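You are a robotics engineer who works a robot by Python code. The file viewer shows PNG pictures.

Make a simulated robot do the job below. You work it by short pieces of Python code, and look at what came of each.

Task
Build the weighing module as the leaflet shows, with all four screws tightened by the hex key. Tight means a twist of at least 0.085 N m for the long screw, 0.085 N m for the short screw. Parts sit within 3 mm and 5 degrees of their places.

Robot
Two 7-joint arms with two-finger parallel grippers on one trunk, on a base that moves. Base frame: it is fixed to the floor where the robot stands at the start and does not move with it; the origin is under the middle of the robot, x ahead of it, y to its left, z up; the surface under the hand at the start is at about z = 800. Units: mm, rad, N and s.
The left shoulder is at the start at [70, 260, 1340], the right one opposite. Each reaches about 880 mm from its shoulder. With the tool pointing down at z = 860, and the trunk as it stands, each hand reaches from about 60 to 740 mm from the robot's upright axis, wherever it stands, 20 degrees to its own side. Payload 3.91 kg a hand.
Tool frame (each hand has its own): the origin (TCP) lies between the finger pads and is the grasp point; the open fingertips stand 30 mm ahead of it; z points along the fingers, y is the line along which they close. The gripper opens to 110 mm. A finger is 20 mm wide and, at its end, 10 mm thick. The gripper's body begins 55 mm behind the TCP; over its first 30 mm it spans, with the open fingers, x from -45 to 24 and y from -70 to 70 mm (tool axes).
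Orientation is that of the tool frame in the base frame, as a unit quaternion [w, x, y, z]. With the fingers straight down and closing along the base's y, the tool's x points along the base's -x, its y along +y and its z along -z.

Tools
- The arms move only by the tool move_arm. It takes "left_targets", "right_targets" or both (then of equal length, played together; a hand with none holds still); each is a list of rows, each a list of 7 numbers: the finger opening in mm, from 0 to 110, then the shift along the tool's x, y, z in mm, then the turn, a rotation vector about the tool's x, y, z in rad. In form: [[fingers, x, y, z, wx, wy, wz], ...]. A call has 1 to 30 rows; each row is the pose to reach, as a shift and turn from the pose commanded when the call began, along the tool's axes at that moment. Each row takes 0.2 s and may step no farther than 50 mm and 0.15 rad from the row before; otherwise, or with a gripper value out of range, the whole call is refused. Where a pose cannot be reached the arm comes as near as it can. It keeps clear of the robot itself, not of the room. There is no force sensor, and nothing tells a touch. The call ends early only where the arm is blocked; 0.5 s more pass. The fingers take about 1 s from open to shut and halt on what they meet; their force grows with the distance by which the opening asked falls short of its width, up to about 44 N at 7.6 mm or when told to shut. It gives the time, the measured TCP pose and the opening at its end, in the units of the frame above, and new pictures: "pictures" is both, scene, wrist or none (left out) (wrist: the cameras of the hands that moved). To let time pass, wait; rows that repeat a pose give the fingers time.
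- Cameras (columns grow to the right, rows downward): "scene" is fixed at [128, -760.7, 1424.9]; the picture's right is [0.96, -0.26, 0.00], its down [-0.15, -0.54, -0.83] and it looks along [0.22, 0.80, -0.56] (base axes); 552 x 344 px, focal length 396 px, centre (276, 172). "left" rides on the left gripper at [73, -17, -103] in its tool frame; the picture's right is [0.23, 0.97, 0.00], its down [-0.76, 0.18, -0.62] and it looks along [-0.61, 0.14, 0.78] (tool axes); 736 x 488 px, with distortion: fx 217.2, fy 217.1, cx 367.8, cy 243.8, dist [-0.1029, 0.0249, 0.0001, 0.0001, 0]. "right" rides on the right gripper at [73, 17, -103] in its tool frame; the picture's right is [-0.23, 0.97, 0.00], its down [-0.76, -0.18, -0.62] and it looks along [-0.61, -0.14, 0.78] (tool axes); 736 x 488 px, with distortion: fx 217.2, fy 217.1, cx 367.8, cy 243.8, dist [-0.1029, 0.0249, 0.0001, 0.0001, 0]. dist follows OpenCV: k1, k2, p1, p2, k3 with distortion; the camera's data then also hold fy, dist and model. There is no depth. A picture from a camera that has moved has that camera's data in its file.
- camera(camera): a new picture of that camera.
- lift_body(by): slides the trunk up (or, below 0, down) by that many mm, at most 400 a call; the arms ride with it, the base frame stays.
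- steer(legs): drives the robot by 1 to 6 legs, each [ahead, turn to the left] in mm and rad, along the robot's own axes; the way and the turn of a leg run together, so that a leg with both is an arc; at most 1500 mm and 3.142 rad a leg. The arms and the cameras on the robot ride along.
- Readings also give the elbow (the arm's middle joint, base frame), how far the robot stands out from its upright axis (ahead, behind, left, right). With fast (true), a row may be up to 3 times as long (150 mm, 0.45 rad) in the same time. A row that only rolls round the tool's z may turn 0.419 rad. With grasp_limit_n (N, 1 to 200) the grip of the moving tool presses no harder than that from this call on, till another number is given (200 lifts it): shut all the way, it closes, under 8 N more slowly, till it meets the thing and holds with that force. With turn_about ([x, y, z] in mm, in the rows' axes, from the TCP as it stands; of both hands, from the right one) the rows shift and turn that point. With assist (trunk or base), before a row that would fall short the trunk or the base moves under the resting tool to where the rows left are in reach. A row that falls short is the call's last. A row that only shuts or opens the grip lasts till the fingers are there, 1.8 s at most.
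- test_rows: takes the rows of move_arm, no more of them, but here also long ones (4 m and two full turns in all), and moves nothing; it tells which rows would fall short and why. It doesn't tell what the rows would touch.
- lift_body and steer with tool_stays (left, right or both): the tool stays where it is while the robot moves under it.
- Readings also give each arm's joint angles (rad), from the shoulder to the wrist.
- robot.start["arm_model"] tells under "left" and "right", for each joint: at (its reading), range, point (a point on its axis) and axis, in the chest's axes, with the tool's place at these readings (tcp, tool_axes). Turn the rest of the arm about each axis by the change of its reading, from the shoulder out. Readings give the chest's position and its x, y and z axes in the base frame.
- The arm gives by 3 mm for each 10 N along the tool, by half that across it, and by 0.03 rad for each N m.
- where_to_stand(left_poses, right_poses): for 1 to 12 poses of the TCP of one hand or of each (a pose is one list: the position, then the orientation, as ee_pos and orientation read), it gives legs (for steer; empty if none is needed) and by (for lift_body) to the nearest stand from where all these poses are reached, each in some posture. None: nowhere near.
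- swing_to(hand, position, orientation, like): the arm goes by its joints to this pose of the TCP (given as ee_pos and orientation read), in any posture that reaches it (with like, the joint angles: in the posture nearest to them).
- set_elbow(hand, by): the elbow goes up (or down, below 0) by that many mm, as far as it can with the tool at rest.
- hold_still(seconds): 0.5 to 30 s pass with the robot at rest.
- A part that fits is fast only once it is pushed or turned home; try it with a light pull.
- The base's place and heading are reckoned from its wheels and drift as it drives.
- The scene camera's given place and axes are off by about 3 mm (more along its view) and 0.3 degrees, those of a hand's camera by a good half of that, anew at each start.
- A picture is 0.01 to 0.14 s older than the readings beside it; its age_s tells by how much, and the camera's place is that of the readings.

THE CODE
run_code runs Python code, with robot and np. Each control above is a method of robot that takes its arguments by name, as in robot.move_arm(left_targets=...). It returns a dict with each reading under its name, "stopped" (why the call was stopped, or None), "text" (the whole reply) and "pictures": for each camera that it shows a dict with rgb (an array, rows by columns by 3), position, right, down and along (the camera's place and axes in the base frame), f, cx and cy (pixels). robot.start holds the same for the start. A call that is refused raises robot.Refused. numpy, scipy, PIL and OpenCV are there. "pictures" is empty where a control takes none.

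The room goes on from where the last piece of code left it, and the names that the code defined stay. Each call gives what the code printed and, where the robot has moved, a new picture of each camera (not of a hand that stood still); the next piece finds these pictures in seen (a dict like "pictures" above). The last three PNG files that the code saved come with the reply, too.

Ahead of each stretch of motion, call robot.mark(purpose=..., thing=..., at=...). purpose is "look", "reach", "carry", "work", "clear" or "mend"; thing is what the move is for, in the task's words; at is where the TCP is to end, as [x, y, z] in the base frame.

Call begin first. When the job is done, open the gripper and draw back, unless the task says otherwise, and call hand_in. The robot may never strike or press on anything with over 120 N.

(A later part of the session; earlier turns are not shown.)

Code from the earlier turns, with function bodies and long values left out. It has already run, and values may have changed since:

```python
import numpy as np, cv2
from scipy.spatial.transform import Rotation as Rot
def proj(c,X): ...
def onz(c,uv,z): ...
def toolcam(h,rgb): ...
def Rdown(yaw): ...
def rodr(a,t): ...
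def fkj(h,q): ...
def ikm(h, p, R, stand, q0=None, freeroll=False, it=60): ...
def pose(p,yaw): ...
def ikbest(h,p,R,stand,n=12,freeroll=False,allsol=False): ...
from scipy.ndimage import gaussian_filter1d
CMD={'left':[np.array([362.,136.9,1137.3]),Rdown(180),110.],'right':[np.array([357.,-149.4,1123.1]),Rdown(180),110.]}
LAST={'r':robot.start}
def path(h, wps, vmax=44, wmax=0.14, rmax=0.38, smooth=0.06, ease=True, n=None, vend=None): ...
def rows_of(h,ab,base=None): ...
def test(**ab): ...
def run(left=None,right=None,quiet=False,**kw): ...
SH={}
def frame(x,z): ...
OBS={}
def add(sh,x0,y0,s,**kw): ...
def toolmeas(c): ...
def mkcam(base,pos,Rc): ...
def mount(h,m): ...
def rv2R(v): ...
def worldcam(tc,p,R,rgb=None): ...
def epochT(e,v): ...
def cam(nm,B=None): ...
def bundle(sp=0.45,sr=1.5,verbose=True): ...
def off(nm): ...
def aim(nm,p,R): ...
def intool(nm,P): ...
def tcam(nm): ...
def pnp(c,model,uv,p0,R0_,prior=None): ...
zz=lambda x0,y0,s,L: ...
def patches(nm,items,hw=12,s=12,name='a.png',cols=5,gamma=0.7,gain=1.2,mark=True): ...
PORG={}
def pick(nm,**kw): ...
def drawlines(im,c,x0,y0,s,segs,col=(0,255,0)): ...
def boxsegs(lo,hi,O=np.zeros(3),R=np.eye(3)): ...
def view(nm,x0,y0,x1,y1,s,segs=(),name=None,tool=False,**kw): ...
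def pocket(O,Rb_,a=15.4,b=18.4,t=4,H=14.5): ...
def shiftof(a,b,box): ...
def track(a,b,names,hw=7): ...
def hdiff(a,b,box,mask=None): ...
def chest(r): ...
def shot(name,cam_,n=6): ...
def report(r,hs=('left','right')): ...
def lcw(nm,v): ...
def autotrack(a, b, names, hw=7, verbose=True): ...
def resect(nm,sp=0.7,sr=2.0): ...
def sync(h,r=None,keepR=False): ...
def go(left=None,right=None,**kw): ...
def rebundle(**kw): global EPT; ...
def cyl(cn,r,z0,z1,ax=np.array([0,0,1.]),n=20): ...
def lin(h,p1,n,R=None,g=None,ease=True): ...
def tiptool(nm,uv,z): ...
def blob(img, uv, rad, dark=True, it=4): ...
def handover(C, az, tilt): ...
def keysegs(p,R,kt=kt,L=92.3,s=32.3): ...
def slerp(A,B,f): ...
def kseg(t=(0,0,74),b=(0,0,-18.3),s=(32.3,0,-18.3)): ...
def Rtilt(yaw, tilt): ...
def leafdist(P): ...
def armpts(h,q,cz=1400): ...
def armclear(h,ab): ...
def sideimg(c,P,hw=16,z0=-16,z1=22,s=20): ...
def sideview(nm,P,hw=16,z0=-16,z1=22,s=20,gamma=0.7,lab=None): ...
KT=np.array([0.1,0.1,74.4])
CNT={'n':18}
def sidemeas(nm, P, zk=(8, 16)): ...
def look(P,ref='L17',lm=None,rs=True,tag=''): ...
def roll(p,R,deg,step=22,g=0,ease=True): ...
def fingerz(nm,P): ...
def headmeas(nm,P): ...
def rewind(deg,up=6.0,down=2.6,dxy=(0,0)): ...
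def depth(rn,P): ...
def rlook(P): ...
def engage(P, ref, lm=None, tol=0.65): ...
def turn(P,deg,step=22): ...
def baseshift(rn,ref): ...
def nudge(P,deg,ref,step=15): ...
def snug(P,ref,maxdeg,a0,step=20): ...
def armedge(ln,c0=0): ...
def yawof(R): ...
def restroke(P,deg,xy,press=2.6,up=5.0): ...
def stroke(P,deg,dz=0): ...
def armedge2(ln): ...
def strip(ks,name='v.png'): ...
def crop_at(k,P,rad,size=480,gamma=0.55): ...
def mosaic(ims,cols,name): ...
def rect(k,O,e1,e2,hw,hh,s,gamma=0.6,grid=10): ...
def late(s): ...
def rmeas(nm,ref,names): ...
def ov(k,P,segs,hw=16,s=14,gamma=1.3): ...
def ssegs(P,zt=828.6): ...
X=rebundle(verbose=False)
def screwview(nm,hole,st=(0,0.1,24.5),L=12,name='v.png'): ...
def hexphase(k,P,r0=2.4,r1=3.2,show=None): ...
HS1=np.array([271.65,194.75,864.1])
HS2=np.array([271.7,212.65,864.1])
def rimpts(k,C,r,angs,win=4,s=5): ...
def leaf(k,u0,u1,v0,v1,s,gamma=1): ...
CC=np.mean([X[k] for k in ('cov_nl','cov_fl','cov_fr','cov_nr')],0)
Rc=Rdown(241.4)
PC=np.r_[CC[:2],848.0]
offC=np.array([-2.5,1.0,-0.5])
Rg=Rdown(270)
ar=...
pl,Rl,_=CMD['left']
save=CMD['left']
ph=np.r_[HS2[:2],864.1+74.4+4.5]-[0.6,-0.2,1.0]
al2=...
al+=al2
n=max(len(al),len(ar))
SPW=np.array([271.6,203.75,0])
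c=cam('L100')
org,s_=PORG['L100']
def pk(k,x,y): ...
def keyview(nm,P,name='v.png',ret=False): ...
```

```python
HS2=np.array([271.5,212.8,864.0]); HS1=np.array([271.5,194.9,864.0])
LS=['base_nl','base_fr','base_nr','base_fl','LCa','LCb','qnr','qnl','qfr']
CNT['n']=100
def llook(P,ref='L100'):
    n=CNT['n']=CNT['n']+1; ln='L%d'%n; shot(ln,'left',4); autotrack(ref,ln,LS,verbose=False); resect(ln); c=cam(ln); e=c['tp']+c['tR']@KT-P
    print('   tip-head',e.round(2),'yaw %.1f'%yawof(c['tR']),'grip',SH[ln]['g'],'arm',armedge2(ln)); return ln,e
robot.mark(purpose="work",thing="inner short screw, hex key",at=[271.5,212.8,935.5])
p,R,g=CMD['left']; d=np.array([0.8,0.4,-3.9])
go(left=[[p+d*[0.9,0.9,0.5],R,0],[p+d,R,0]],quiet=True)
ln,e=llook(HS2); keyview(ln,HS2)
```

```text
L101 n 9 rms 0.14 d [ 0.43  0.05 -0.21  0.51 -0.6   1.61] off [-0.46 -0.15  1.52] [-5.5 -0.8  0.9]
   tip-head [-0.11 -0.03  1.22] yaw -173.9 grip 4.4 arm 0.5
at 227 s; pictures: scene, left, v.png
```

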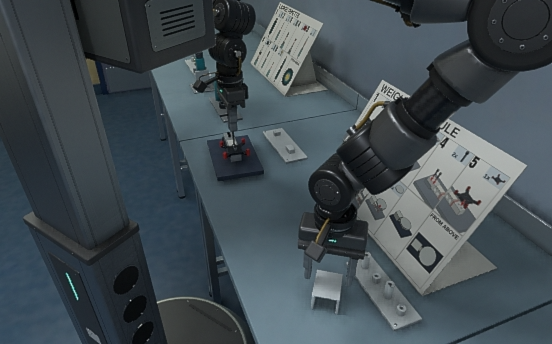

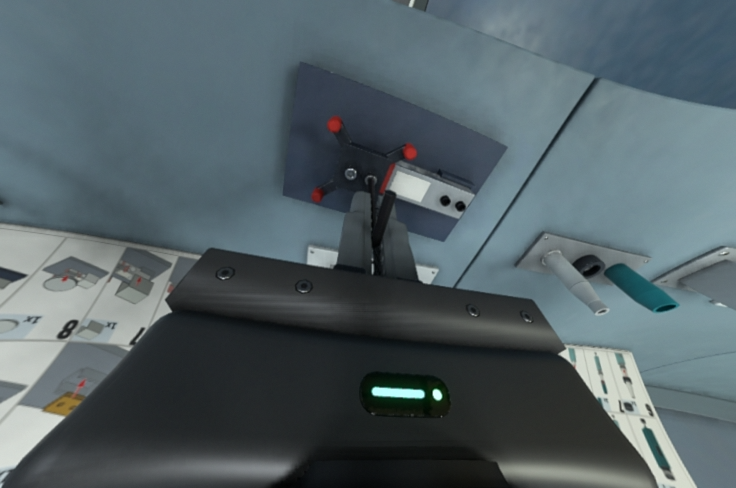

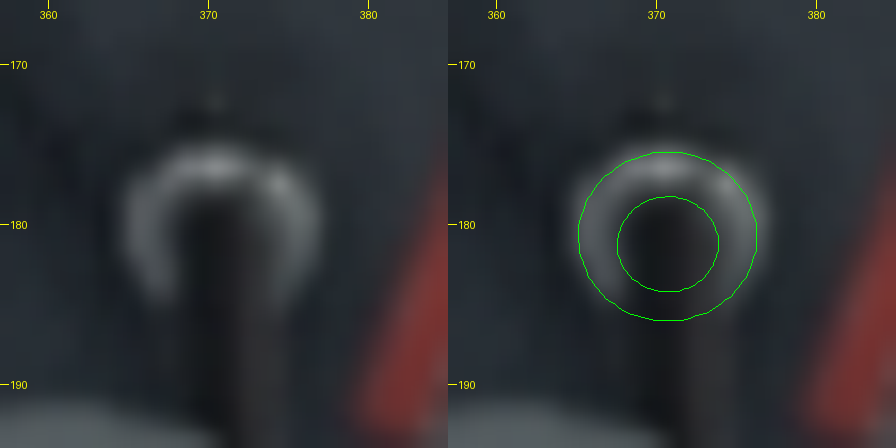

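```python
p,R,g=CMD['left']; d=np.array([0.05,0.0,-4.0])
go(left=[[p+d*0.5,R,0],[p+d,R,0]],quiet=True)
ln,e=llook(HS2); keyview(ln,HS2)
```

```text
L102 n 8 rms 0.15 d [-0.37 -0.56  0.57  0.7   0.67  1.62] off [-0.54  0.    1.77] [-4.7 -2.8  1.8]
   tip-head [ 0.01  0.2  -2.53] yaw -173.9 grip 4.4 arm 0.6
at 228 s; pictures: scene, left, v.png
```

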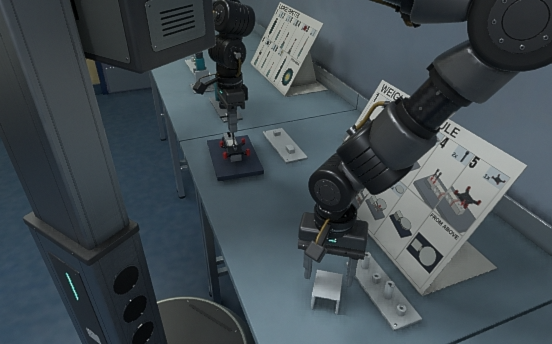

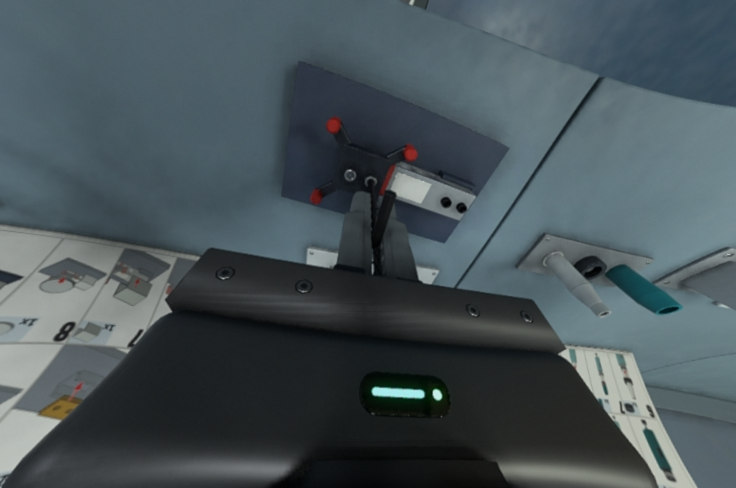

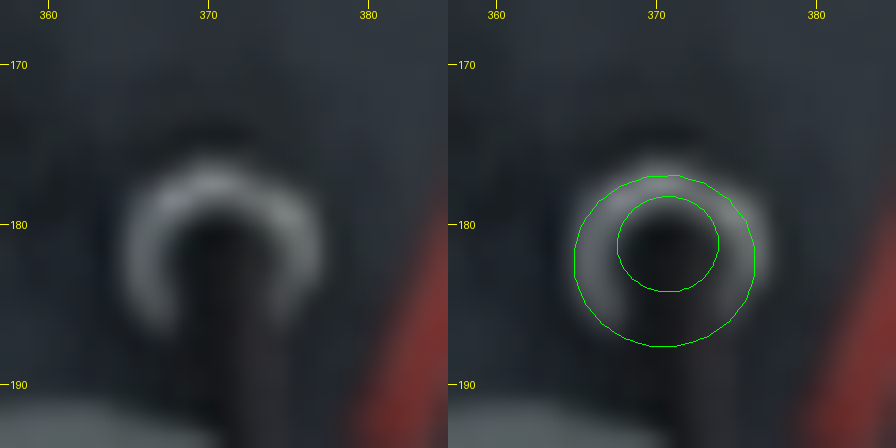

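```python
def lstroke(P,deg,dz):
    p,R,g=CMD['left']; p=p+[0,0,dz]
    r=go(left=[[p,R,0]]+roll(p,R,deg,step=22.6),quiet=True); P[2]-=deg/360
    n=CNT['n']=CNT['n']+1; ln='L%d'%n; shot(ln,'left',4); c=cam(ln); e=c['tp']+c['tR']@KT-P
    lag=1000*Rot.from_matrix(c['tR']@CMD['left'][1].T).as_rotvec()[2]
    print('stroke',deg,ln,'tip-head (unregistered)',e.round(2),'grip',r['left_gripper_width'],'arm',armedge2(ln),'lag %.1f'%lag,'j7',r['left_joint angles'][6]); return ln
ln=lstroke(HS2,315,-1.2)
go(left=rewind(304,up=6.0,down=1.4),quiet=True)
ln,e=llook(HS2); keyview(ln,HS2); print(CMD['left'][0])
```

```text
stroke 315 L103 tip-head (unregistered) [ 0.33 -0.02 -2.64] grip 4.4 arm 0.5 lag 6.3 j7 -2.63
L104 n 8 rms 0.14 d [ 0.12 -0.03 -0.95 -0.11  0.62  1.75] off [-0.44 -0.29  0.12] [-4.  -0.3  0.5]
   tip-head [-0.06 -0.03  0.09] yaw 175.0 grip 4.4 arm 0.3
[271.95 213.25 937.5 ]
at 235 s; pictures: scene, left, v.png
```

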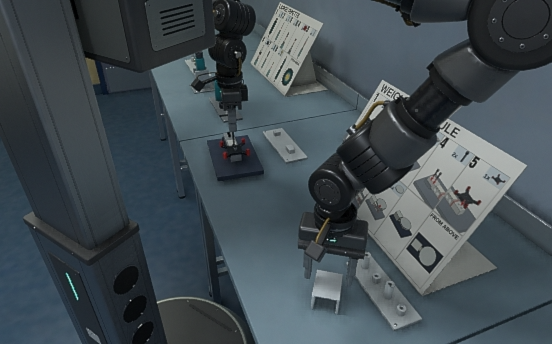

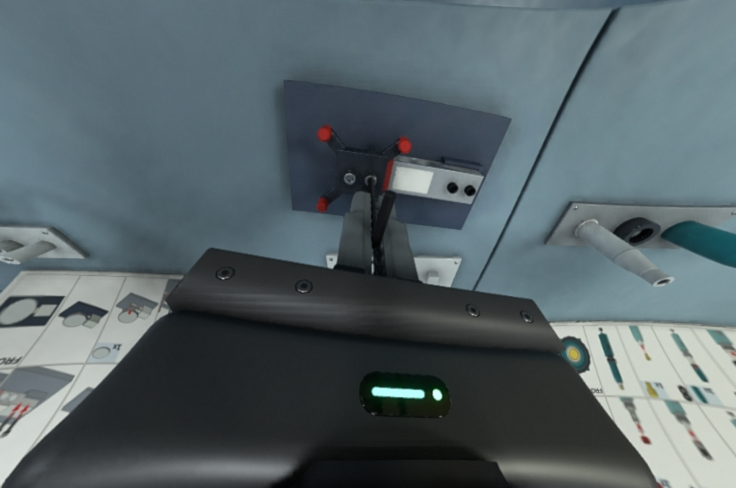

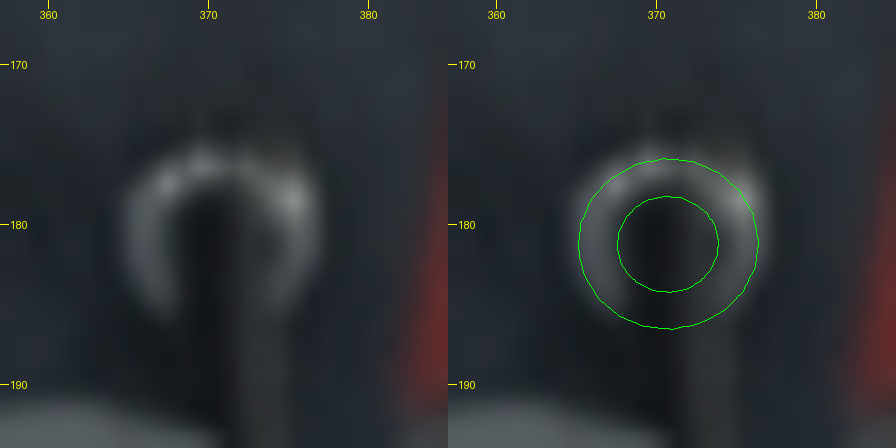

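```python
def enter(P,e,ref):
    for it in range(3):
        if np.linalg.norm(e[:2])<0.7: break
        p,R,g=CMD['left']; go(left=[[p+[-0.8*e[0],-0.8*e[1],-max(e[2]-0.6,0)],R,0]],quiet=True); ln,e=llook(P,ref)
    else:
        if np.linalg.norm(e[:2])>=0.7: return False,e
    p,R,g=CMD['left']; d=np.array([-0.7*e[0],-0.7*e[1],-e[2]-3.3])
    go(left=[[p+d*[1,1,0.5],R,0],[p+d,R,0]],quiet=True); ln,e=llook(P,ref)
    return e[2]<-1.3,e
TURN={'HS2':315}
for i in range(2):
    ok,e=enter(HS2,e,'L104')
    if not ok: print('not in'); break
    ln=lstroke(HS2,304,-0.9); TURN['HS2']+=304
    go(left=rewind(304,up=6.2,down=0.9),quiet=True)
    ln,e=llook(HS2,'L104')
keyview(ln,HS2); print(TURN,CMD['left'][0],HS2)
```

```text
L105 n 8 rms 0.15 d [ 0.9   0.54 -0.35  0.41 -0.31  0.28] off [-0.06  0.06  1.08] [-6.4  1.9 -1.1]
   tip-head [ 0.19  0.16 -2.34] yaw 174.9 grip 4.4 arm 0.3
stroke 304 L106 tip-head (unregistered) [ 0.8  -0.43 -1.65] grip 4.4 arm 0.6 lag 0.2 j7 -2.632
L107 n 8 rms 0.23 d [ 0.52  0.51 -0.28  0.36  0.06  0.71] off [0.21 0.57 2.17] [-2.9  0.6 -3.1]
   tip-head [0.56 0.94 4.  ] yaw 174.8 grip 4.4 arm 0.5
L108 n 8 rms 0.18 d [ 0.81  0.19  0.18  0.1  -0.19  1.54] off [0.43 1.26 1.32] [-3.3  0.7 -2. ]
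   tip-head [ 0.33  0.84 -0.25] yaw 174.9 grip 4.4 arm 0.4
L109 n 8 rms 0.19 d [ 0.29  0.71 -0.23  0.75  0.19  0.77] off [0.54 0.95 1.28] [-2.9  0.6 -2.2]
   tip-head [ 0.19 -0.1  -0.29] yaw 174.9 grip 4.4 arm 0.4
L110 n 8 rms 0.22 d [ 0.57 -0.23 -0.02 -0.54 -0.49  0.97] off [0.23 0.6  1.25] [ 1.  -3.6 -2.4]
   tip-head [ 0.05 -0.09 -3.33] yaw 174.9 grip 4.4 arm 0.3
stroke 304 L111 tip-head (unregistered) [-0.53 -0.32 -2.54] grip 4.4 arm 0.5 lag -5.3 j7 -2.63
L112 n 8 rms 0.15 d [-0.17  0.06 -0.8   0.3   0.72  2.76] off [ 0.61 -0.29  1.59] [-1.2  3.5  4.4]
   tip-head [-0.1  -1.15  2.26] yaw 175.2 grip 4.4 arm 0.3
{'HS2': 923} [271.15 211.92 936.5 ] [271.5  212.8  861.44]
at 252 s; pictures: scene, v.png
```

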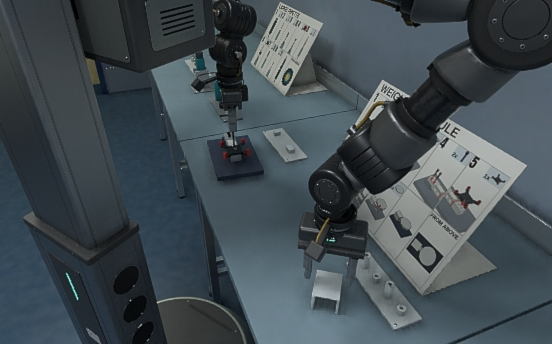

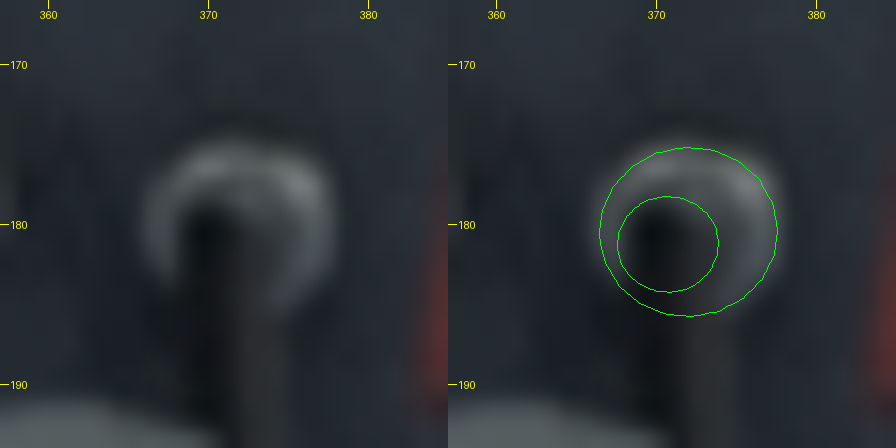

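```python
ok,e=enter(HS2,e,'L104')
assert ok
ln=lstroke(HS2,304,-0.9); TURN['HS2']+=304
if armedge2(ln)>-0.3:
    go(left=rewind(304,up=6.2,down=1.6),quiet=True)
    ln,e=llook(HS2,'L104')
    ok,e=enter(HS2,e,'L104'); print(ok,TURN)
```

```text
L113 n 8 rms 0.15 d [-0.09  0.46 -0.37  0.13  0.91  2.14] off [-0.05  0.27  0.74] [-1.9  3.2  2.4]
   tip-head [-0.65  0.28 -0.25] yaw 175.1 grip 4.4 arm 0.3
L114 n 8 rms 0.15 d [ 0.53  0.33 -0.83  0.01  0.34  1.33] off [0.62 0.41 0.66] [-2.   3.2  2.8]
   tip-head [ 0.53  0.18 -0.33] yaw 175.2 grip 4.4 arm 0.4
L115 n 8 rms 0.18 d [ 0.29 -0.08 -0.11  0.33 -0.21  1.17] off [ 0.22 -0.22  1.3 ] [2.6 0.3 2.2]
   tip-head [-0.03 -0.23 -2.66] yaw 175.1 grip 4.4 arm 0.3
stroke 304 L116 tip-head (unregistered) [-0.6   0.32 -2.65] grip 4.4 arm 0.5 lag 2.6 j7 -2.625
L117 n 8 rms 0.12 d [-0.   -0.7   0.23 -0.97  0.3   1.56] off [0.57 0.43 1.2 ] [-1.2  0.4 -0.2]
   tip-head [0.31 0.14 1.79] yaw 175.0 grip 4.4 arm 0.3
L118 n 8 rms 0.10 d [ 0.66 -0.21  0.35  0.4  -0.17  1.12] off [0.23 0.29 1.37] [ 0.6 -1.8 -0.6]
   tip-head [-0.08  0.03 -3.13] yaw 175.0 grip 4.4 arm 0.4
True {'HS2': 1227}
at 261 s; pictures: scene, left
```

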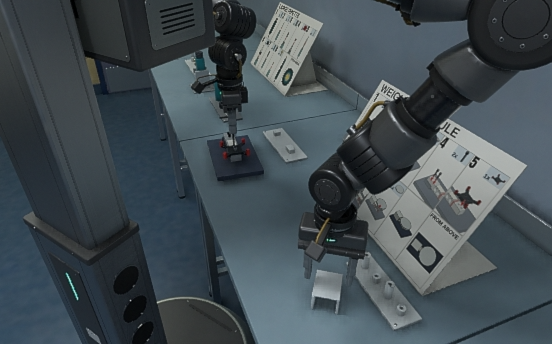

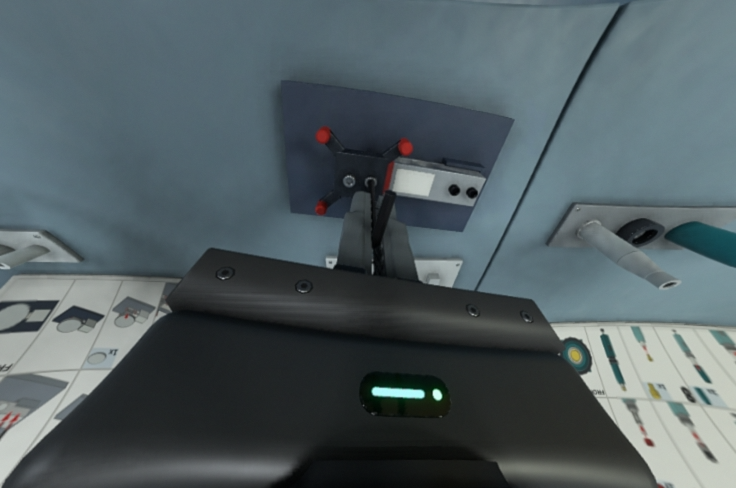

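```python
def lnudge(deg,dz=0):
    p,R,g=CMD['left']; p=p+[0,0,dz]
    r=go(left=([[p,R,0]] if dz else [])+roll(p,R,deg,step=22.6),quiet=True)
    n=CNT['n']=CNT['n']+1; ln='L%d'%n; shot(ln,'left',4); c=cam(ln); a=armedge2(ln)
    lag=1000*Rot.from_matrix(c['tR']@CMD['left'][1].T).as_rotvec()[2]
    print('turn',deg,ln,'z %.1f'%(c['tp'][2]-74.4),'grip',r['left_gripper_width'],'arm',a,'lag %.1f'%lag,'j7',r['left_joint angles'][6]); return ln,a,r
def finish(key,first):
    ln,a,r=lnudge(first,-0.5); TURN[key]+=first; L=[ln]
    while a>-2.0 and r['left_gripper_width']<4.65 and r['left_joint angles'][6]>-2.42:
        ln,a,r=lnudge(22); TURN[key]+=22; L.append(ln)
    strip(L[-4:]); print(TURN); return ln,a
ln,a=finish('HS2',110)
```

```text
turn 110 L119 z 857.2 grip 4.4 arm 0.2 lag -3.8 j7 0.731
turn 22 L120 z 857.1 grip 4.4 arm 0.4 lag -2.7 j7 0.342
turn 22 L121 z 857.1 grip 4.4 arm 0.6 lag 1.7 j7 -0.028
turn 22 L122 z 857.1 grip 4.4 arm -4.8 lag -2.4 j7 -0.429
{'HS2': 1403}
at 265 s; pictures: scene, left, v.png
```

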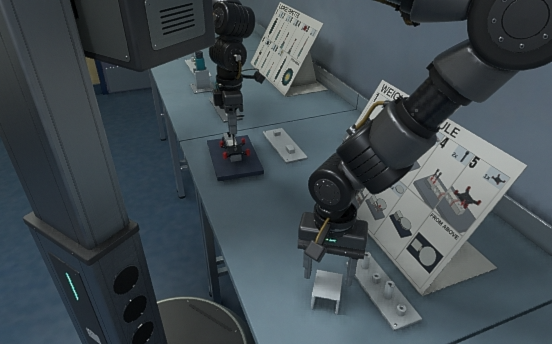

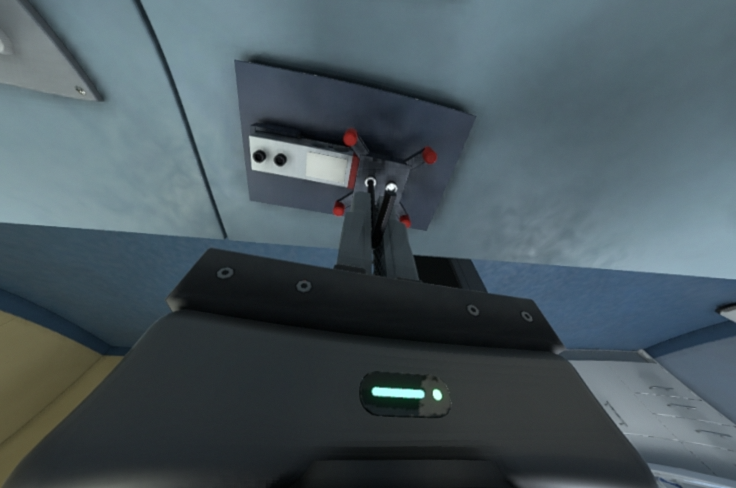

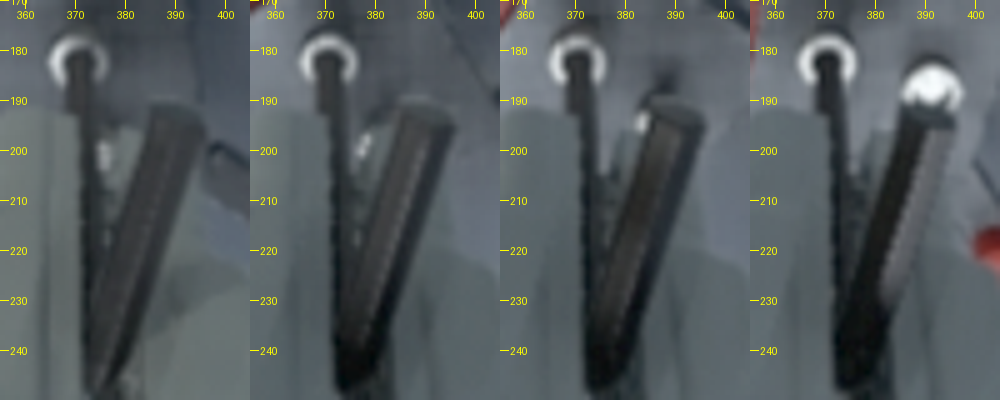

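```python
L=[]
for i in range(3):
    ln,a,r=lnudge(22); TURN['HS2']+=22; L.append(ln)
    if a<-2 or r['left_gripper_width']>4.55: break
strip(['L121']+L); print(TURN)
```

```text
turn 22 L123 z 857.2 grip 4.4 arm -4.9 lag 0.2 j7 -0.813
{'HS2': 1425}
at 266 s; pictures: scene, left, v.png
```

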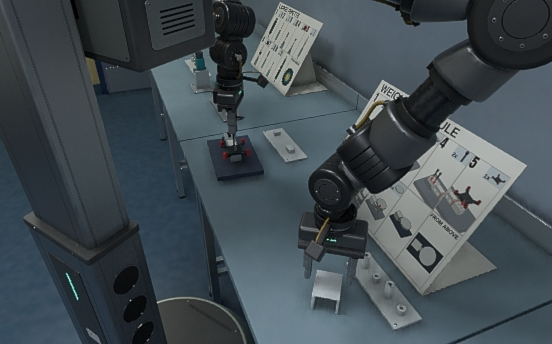

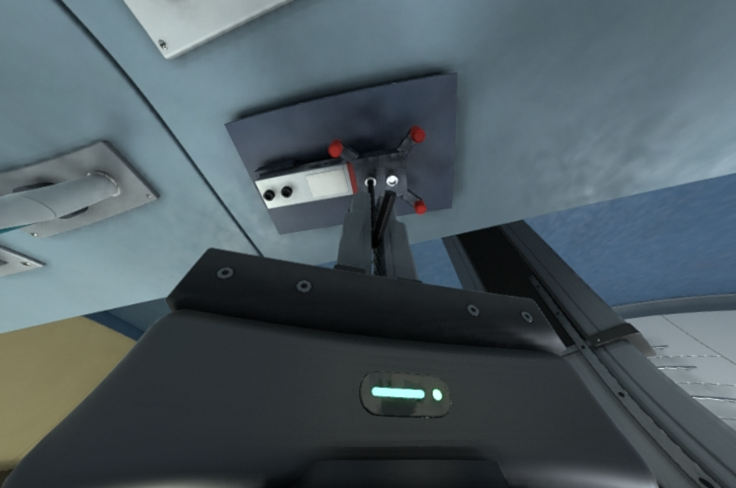

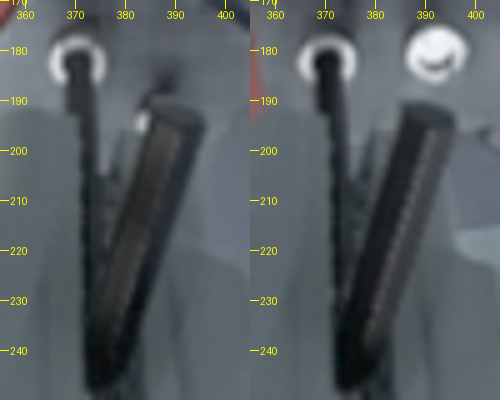

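```python
def armleft(ln):
    G=cv2.cvtColor(SH[ln]['rgb'],cv2.COLOR_RGB2GRAY).astype(np.float32)
    vs=np.arange(197,205); us=np.arange(-10,10.01,0.1)
    U=(381.8-0.29*(vs[:,None]-206)+us[None,:]).astype(np.float32); V=np.repeat(vs[:,None],len(us),1).astype(np.float32)
    prof=cv2.remap(G,U-0.5,V-0.5,cv2.INTER_CUBIC).mean(0); g=gaussian_filter1d(prof,5,order=1)
    return round(us[30+np.argmin(g[30:120])],2)
print([(k,armleft(k),armedge2(k)) for k in ['L86','L88','L90','L92','L119','L120','L121','L122','L123']])
L=[]
for i in range(3):
    ln,a,r=lnudge(22); TURN['HS2']+=22; L.append(ln); a=max(a,armleft(ln)); print(armleft(ln))
    if a<-2 or r['left_gripper_width']>4.55: break
strip(['L121']+L); print(TURN)
```

```text
[('L86', np.float64(-5.9), np.float64(0.6)), ('L88', np.float64(-5.7), np.float64(-0.0)), ('L90', np.float64(-4.6), np.float64(-3.7)), ('L92', np.float64(-5.9), np.float64(-5.7)), ('L119', np.float64(-0.6), np.float64(0.2)), ('L120', np.float64(-5.1), np.float64(0.4)), ('L121', np.float64(-0.6), np.float64(0.6)), ('L122', np.float64(-0.3), np.float64(-4.8)), ('L123', np.float64(-0.3), np.float64(-4.9))]
turn 22 L124 z 857.2 grip 4.4 arm 0.6 lag -5.4 j7 -1.194
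-0.9
turn 22 L125 z 856.9 grip 4.4 arm -0.8 lag 3.2 j7 -1.573
-2.1
turn 22 L126 z 857.1 grip 4.9 arm -4.2 lag 7.8 j7 -1.944
-5.5
{'HS2': 1491}
at 267 s; pictures: scene, left, v.png
```

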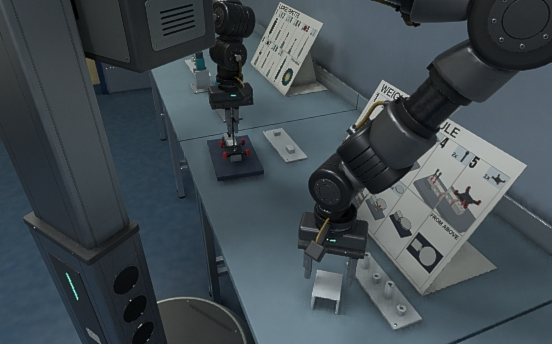

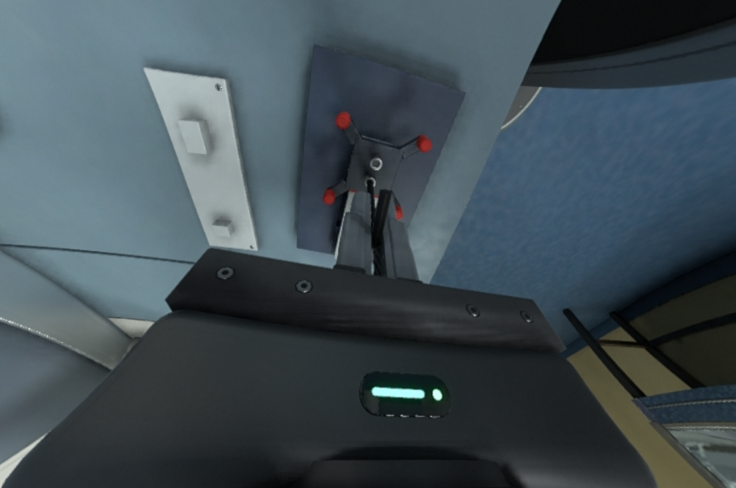

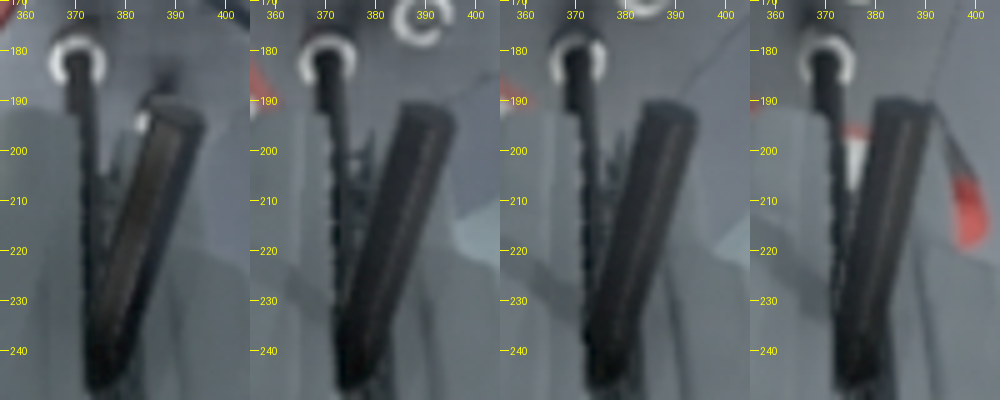

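```python
robot.mark(purpose="reach",thing="outer short screw, with the hex key",at=[271.5,194.9,940.0])
p,R,g=CMD['left']; y0=yawof(R); print(y0,p)
rows=roll(p,R,-8); R1=rows[-1][1]
pu=p+[0,0,12.0]; pt=np.array([271.6,195.0,pu[2]])
rows+=[[p+[0,0,5],R1,0],[pu,Rdown(y0+8),0],[pu*0.5+pt*0.5,Rdown(y0+16),0],[pt,Rdown(y0+24),0]]
rows+=roll(pt,Rdown(y0+24),-(186-y0-24),step=23.5)
pd=np.r_[pt[:2],864.0+74.4+2.0-1.2]
rows+=[[pd,rows[-1][1],0]]
print(pu,pd,len(rows))
go(left=rows,quiet=True)
ln,e=llook(HS1); keyview(ln,HS1)
```

```text
-88.99999999999996 [271.15 212.39 929.99]
[271.15 212.39 941.99] [271.6 195.  939.2] 17
L127 n 8 rms 0.44 d [-0.51  0.29 -0.19  1.38  1.43  2.03] off [-0.34 -0.63  1.79] [-2.6  2.1  4.9]
   tip-head [-0.51 -0.63  2.59] yaw -173.7 grip 4.4 arm -0.9
at 271 s; pictures: scene, left, v.png
```

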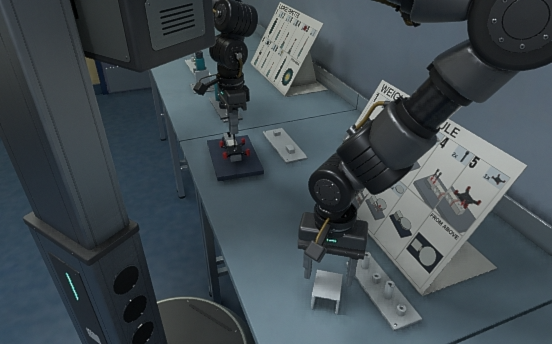

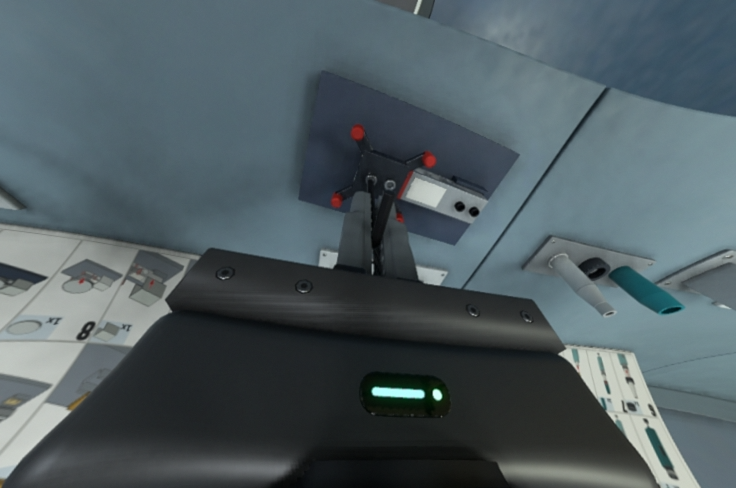

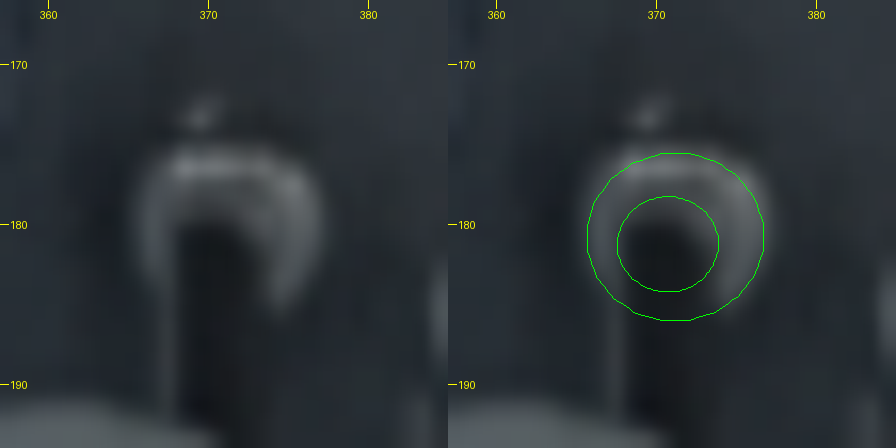

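```python
c=cam('L127')
print({k:(proj(c,X[k])-OBS[('L127',k)]).round(2).tolist() for k in LS if ('L127',k) in OBS})
uq={k:OBS.pop(('L127',k)) for k in ('qnr','qnl','qfr') if ('L127',k) in OBS}
autotrack('L100','L127',['plate_nr']); resect('L127'); c=cam('L127')
for k,u in uq.items(): print(k,onz(c,u,862.4).round(2),X[k].round(2))
print(c['tp']+c['tR']@KT-HS1)
mosaic([view(k,357,166,400,250,8,gamma=0.5) for k in ['L100','L112','L117','L127']],4,'v.png')
```

```text
{'base_nl': [-0.04, -0.29], 'base_fr': [-0.22, -0.46], 'base_nr': [0.47, 0.26], 'base_fl': [-0.14, -0.23], 'LCa': [0.93, 0.3], 'LCb': [1.07, -0.04], 'qnr': [-0.35, 0.19], 'qnl': [-0.37, 0.11]}
plate_nr [0.  0.4] 0.973; 
L127 n 7 rms 0.41 d [-0.77  0.6  -0.24  0.48  1.13  0.98] off [-0.6  -0.31  1.74] [-3.5  1.8  3.8]
qnr [239.41 172.2  862.4 ] [239.9  171.71 862.4 ]
qnl [239.36 235.83 862.4 ] [239.76 235.34 862.4 ]
[-0.74 -0.38  2.54]
at 271 s; pictures: v.png
```

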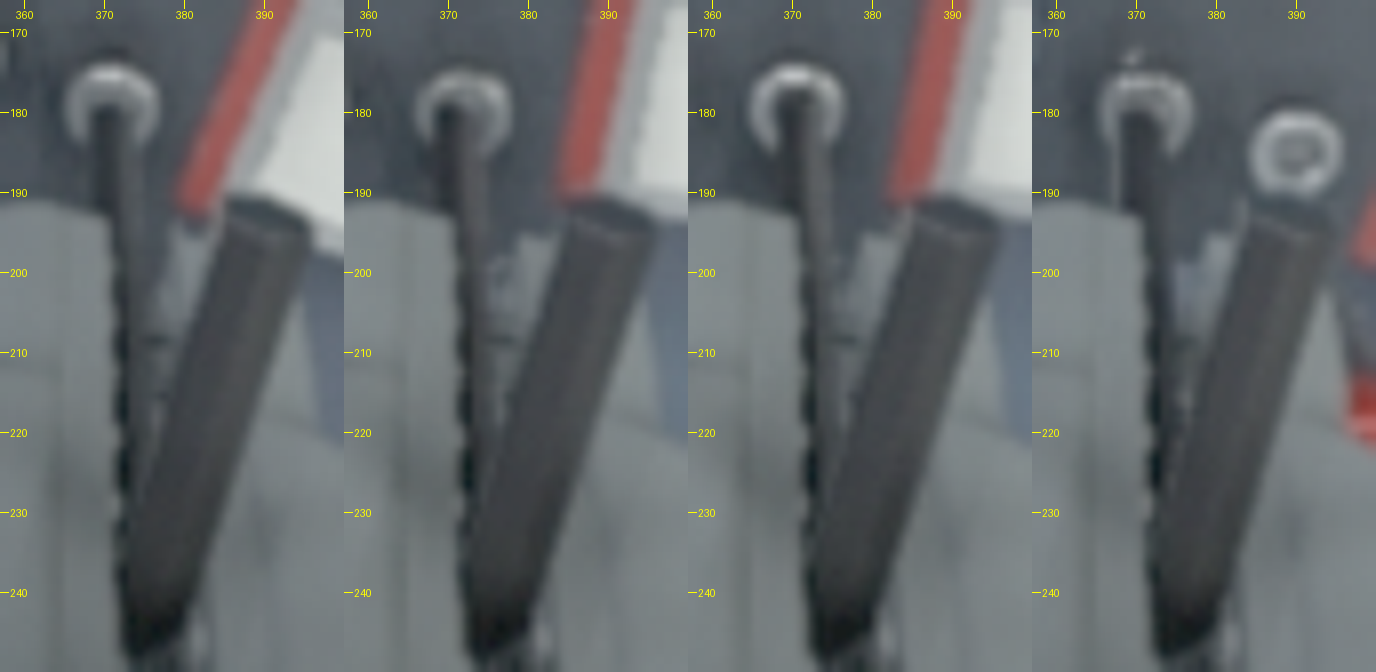

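```python
patches('L127',['LCa','LCb','hd3','hd4','base_nl','base_fl','qnr','qnl','qfr','base_nr'],hw=10,s=14,name='a.png')
patches('L102',['LCa','LCb','hd3','hd4','base_nl','base_fl','qnr','qnl','qfr','base_nr'],hw=10,s=14,name='v.png')
```

```text
at 271 s; pictures: a.png, v.png
```

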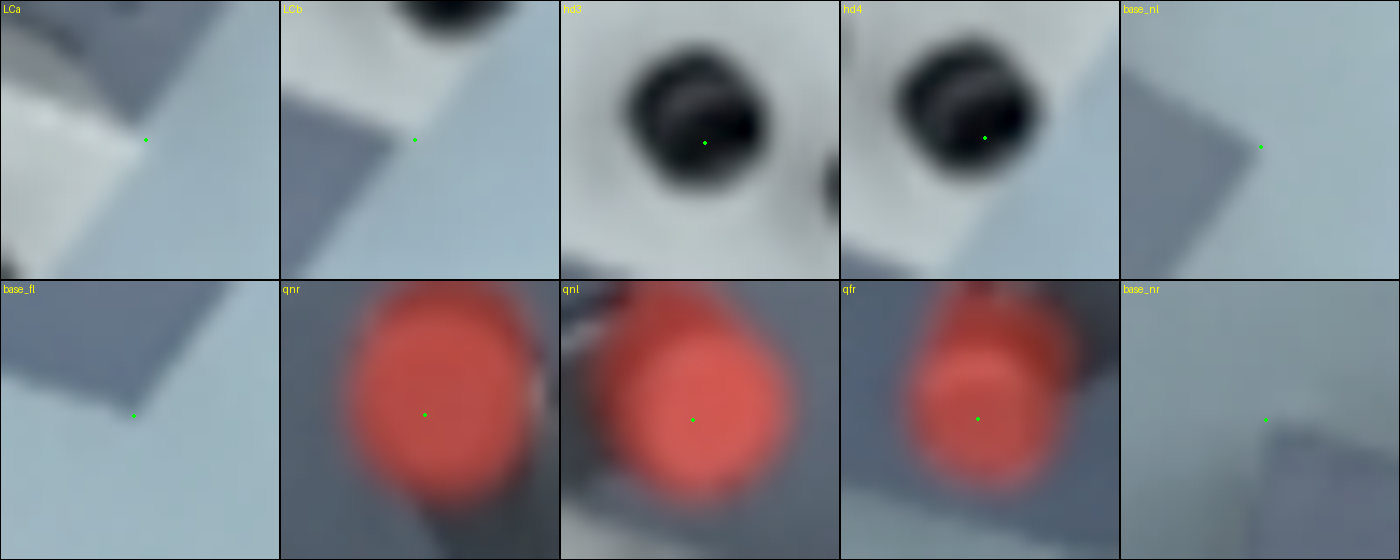

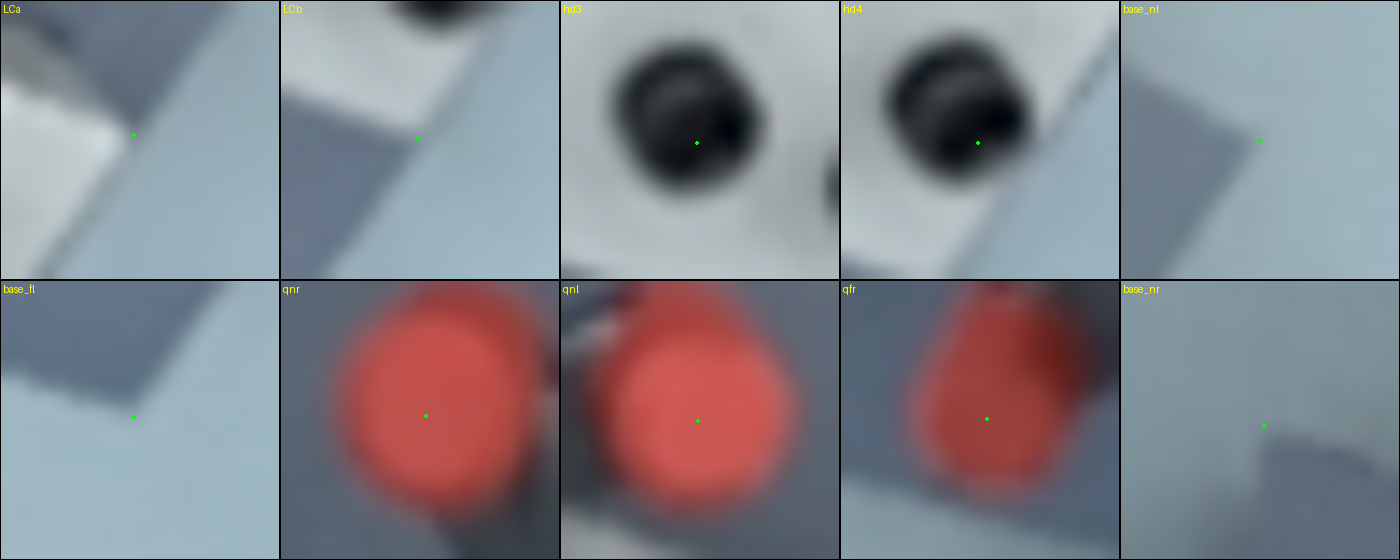

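```python
for k in ('LCa','LCb'): OBS.pop(('L127',k),None)
for k,u in uq.items(): OBS[('L127',k)]=u
LS=['base_nl','base_fr','base_nr','base_fl','qnr','qnl','qfr','plate_nr']
resect('L127'); c=cam('L127'); e=c['tp']+c['tR']@KT-HS1; print(e)
robot.mark(purpose="work",thing="outer short screw, hex key",at=[271.5,194.9,935.5])
ok,e=enter(HS1,e,'L127'); print(ok); keyview('L%d'%CNT['n'],HS1)
```

```text
L127 n 7 rms 0.23 d [-0.35  0.22 -0.6   1.33  2.1   1.28] off [-0.18 -0.7   1.38] [-2.6  2.7  4.1]
[-0.39 -0.7   2.18]
L128 n 7 rms 0.28 d [ 0.33 -0.61 -0.51  0.55  1.4   0.65] off [-0.19  0.05  2.  ] [-3.7  2.1  2.1]
   tip-head [-0.04  0.53  1.22] yaw -173.9 grip 4.4 arm -0.7
L129 n 7 rms 0.23 d [ 0.65 -0.01 -0.52  1.03  0.95  2.96] off [-0.67  0.01  1.8 ] [-3.2  4.5  1.7]
   tip-head [-0.67  0.15 -3.5 ] yaw -173.9 grip 4.4 arm -0.8
True
at 272 s; pictures: scene, left, v.png
```

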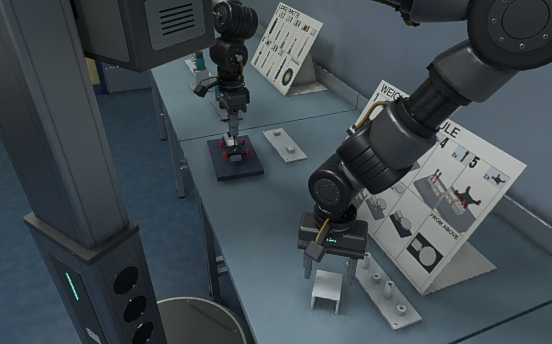

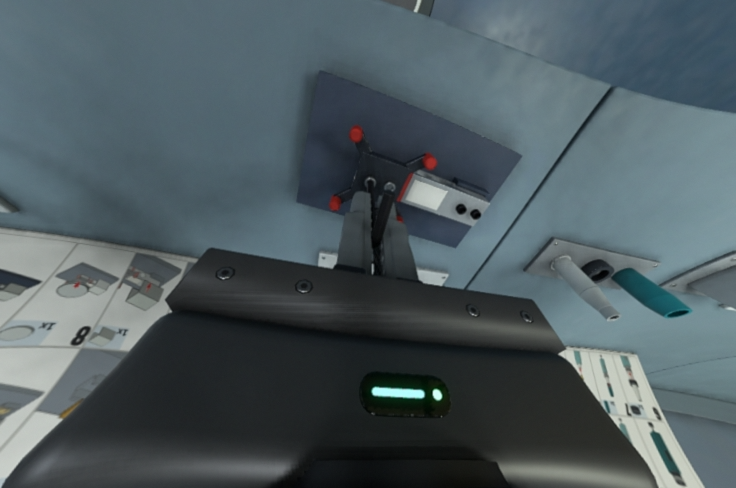

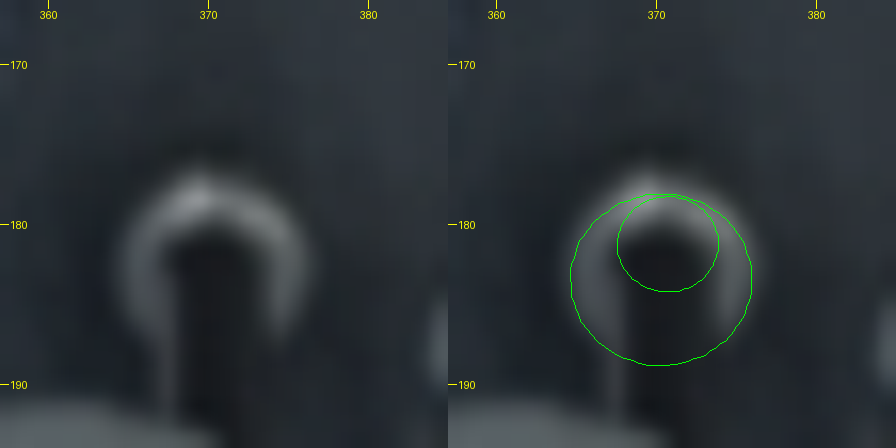

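```python
HS1[0]=271.25
TURN['HS1']=0
for i in range(4):
    deg=315 if i==0 else 304
    ln=lstroke(HS1,deg,-0.6 if e[2]<-3.0 else -1.0); TURN['HS1']+=deg
    if max(armedge2(ln),armleft(ln))<-2.5 or LAST['r']['left_gripper_width']>4.6: print('twist'); break
    go(left=rewind(304,up=6.2,down=1.3),quiet=True)
    ln,e=llook(HS1,'L127')
    ok,e=enter(HS1,e,'L127')
    if not ok: print('not in'); break
keyview('L%d'%CNT['n'],HS1); print(TURN,CMD['left'][0],HS1)
```

```text
stroke 315 L130 tip-head (unregistered) [-0.15 -0.74 -2.95] grip 4.4 arm -0.1 lag -5.2 j7 -2.625
L131 n 6 rms 0.19 d [ 0.2   0.67 -0.52  0.08  0.14  1.34] off [-0.02  1.36  1.9 ] [-2.3  0.7 -2.5]
   tip-head [0.54 1.59 1.77] yaw 174.9 grip 4.4 arm -0.5
L132 n 6 rms 0.11 d [-0.15 -0.24  0.52 -0.04  0.09  0.47] off [0.12 0.16 1.12] [0.  3.5 3.9]
   tip-head [ 0.03 -0.71 -0.18] yaw 175.2 grip 4.4 arm -0.4
L133 n 6 rms 0.11 d [-0.22 -0.13  0.57 -0.23 -0.11  1.08] off [ 0.12 -0.39  1.16] [-0.   3.4  4.4]
   tip-head [ 0.01 -0.7  -0.13] yaw 175.3 grip 4.4 arm -0.4
L134 n 6 rms 0.16 d [ 0.64 -0.13  0.71  0.84  0.22  2.21] off [-0.02  0.1   1.39] [-1.9  4.1  4.8]
   tip-head [-0.19  0.15 -3.07] yaw 175.3 grip 4.4 arm -0.4
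stroke 304 L135 tip-head (unregistered) [ 0.3  -0.06 -3.02] grip 4.4 arm 0.1 lag 2.0 j7 -2.615
L136 n 6 rms 0.17 d [ 0.35 -0.14 -0.66 -0.9   0.45  1.73] off [ 0.77 -0.39  0.98] [-2.1  1.8  4.5]
   tip-head [ 0.78 -0.36  1.66] yaw 175.3 grip 4.4 arm -0.2
L137 n 6 rms 0.14 d [ 0.34  0.47 -0.08 -0.56  0.44  1.72] off [ 0.57 -0.86  0.73] [-1.8  1.3  1.8]
   tip-head [-0.01 -0.52  0.35] yaw 175.1 grip 4.4 arm -0.2
L138 n 6 rms 0.13 d [ 0.75  0.38 -0.01  0.06  0.16  1.39] off [ 0.07 -0.45  1.49] [-2.5  1.2  1.1]
   tip-head [-0.49  0.2  -2.54] yaw 175.1 grip 4.4 arm -0.2
stroke 304 L139 tip-head (unregistered) [ 0.16 -0.33 -2.63] grip 4.4 arm 0.2 lag 5.4 j7 -2.615
L140 n 6 rms 0.18 d [ 0.38 -0.04  0.31  0.22  0.82  1.66] off [ 0.2  -0.91  0.89] [-3.4  1.  -1. ]
   tip-head [-0.35 -0.32  1.6 ] yaw 174.9 grip 4.4 arm -0.1
L141 n 6 rms 0.14 d [-0.1   0.69  0.26  0.49  1.61  0.35] off [ 0.11 -1.2   1.02] [0.8 2.6 0.6]
   tip-head [-0.31 -0.08 -3.16] yaw 175.0 grip 4.4 arm -0.0
stroke 304 L142 tip-head (unregistered) [-0.9  -0.91 -2.92] grip 4.4 arm 0.3 lag 0.1 j7 -2.616
L143 n 6 rms 0.19 d [ 0.03  0.16 -0.04  0.23  1.11  1.96] off [0.73 0.25 1.46] [-1.8  0.7  0.6]
   tip-head [0.45 1.18 2.42] yaw 175.0 grip 4.4 arm -0.1
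L144 n 6 rms 0.23 d [ 1.17  0.3  -0.29  0.43  0.24  1.79] off [-0.5   0.03  1.31] [-2.2  0.6 -1.7]
   tip-head [-1.13 -0.01  0.45] yaw 174.9 grip 4.4 arm -0.0
L145 n 6 rms 0.16 d [ 0.57  0.4   0.03 -0.26  1.06  1.03] off [0.23 0.31 2.03] [-2.6  1.5 -1.7]
   tip-head [0.43 0.25 1.16] yaw 174.9 grip 4.4 arm -0.2
L146 n 6 rms 0.22 d [-0.05  0.49 -0.6   0.54  1.36  2.17] off [-0.37 -0.28  2.69] [ 1.7  1.5 -1.4]
   tip-head [-0.46 -0.19 -2.64] yaw 174.9 grip 4.4 arm -0.1
{'HS2': 1491, 'HS1': 1227} [271.36 194.75 929.67] [271.25 194.9  860.59]
at 306 s; pictures: scene, left, v.png
```

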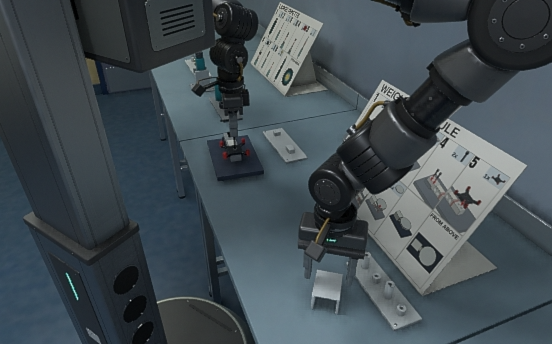

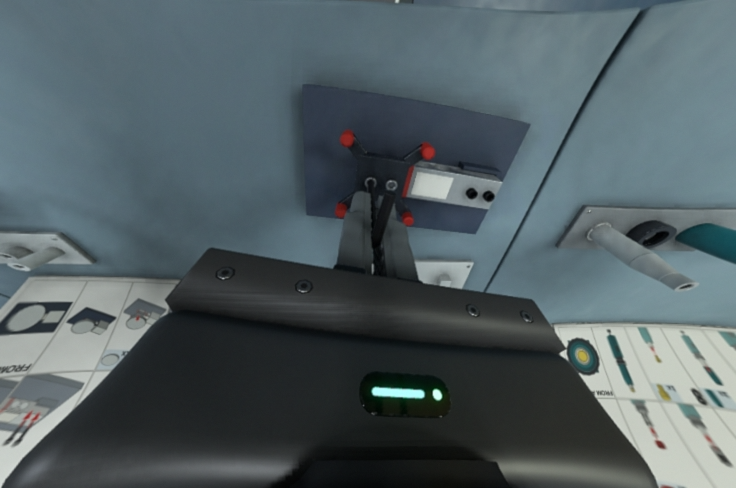

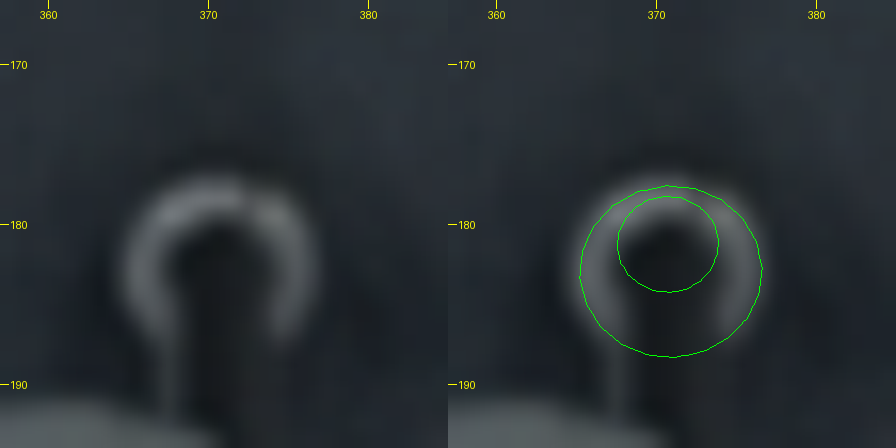

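```python
ln,a,r=lnudge(198); TURN['HS1']+=198; L=[ln]; a=max(a,armleft(ln))
while a>-2 and r['left_gripper_width']<4.55 and r['left_joint angles'][6]>-2.42:
    ln,a,r=lnudge(22); TURN['HS1']+=22; L.append(ln); a=max(a,armleft(ln)); print(armleft(ln))
strip(L[-4:]); print(TURN)
```

```text
turn 198 L147 z 856.8 grip 4.4 arm -5.0 lag 2.0 j7 -0.778
turn 22 L148 z 856.6 grip 4.4 arm 0.5 lag -2.5 j7 -1.166
-1.0
turn 22 L149 z 856.8 grip 4.4 arm -0.4 lag 4.4 j7 -1.545
-5.8
turn 22 L150 z 857.0 grip 4.5 arm -3.5 lag 5.8 j7 -1.934
-5.4
{'HS2': 1491, 'HS1': 1491}
at 310 s; pictures: scene, left, v.png
```

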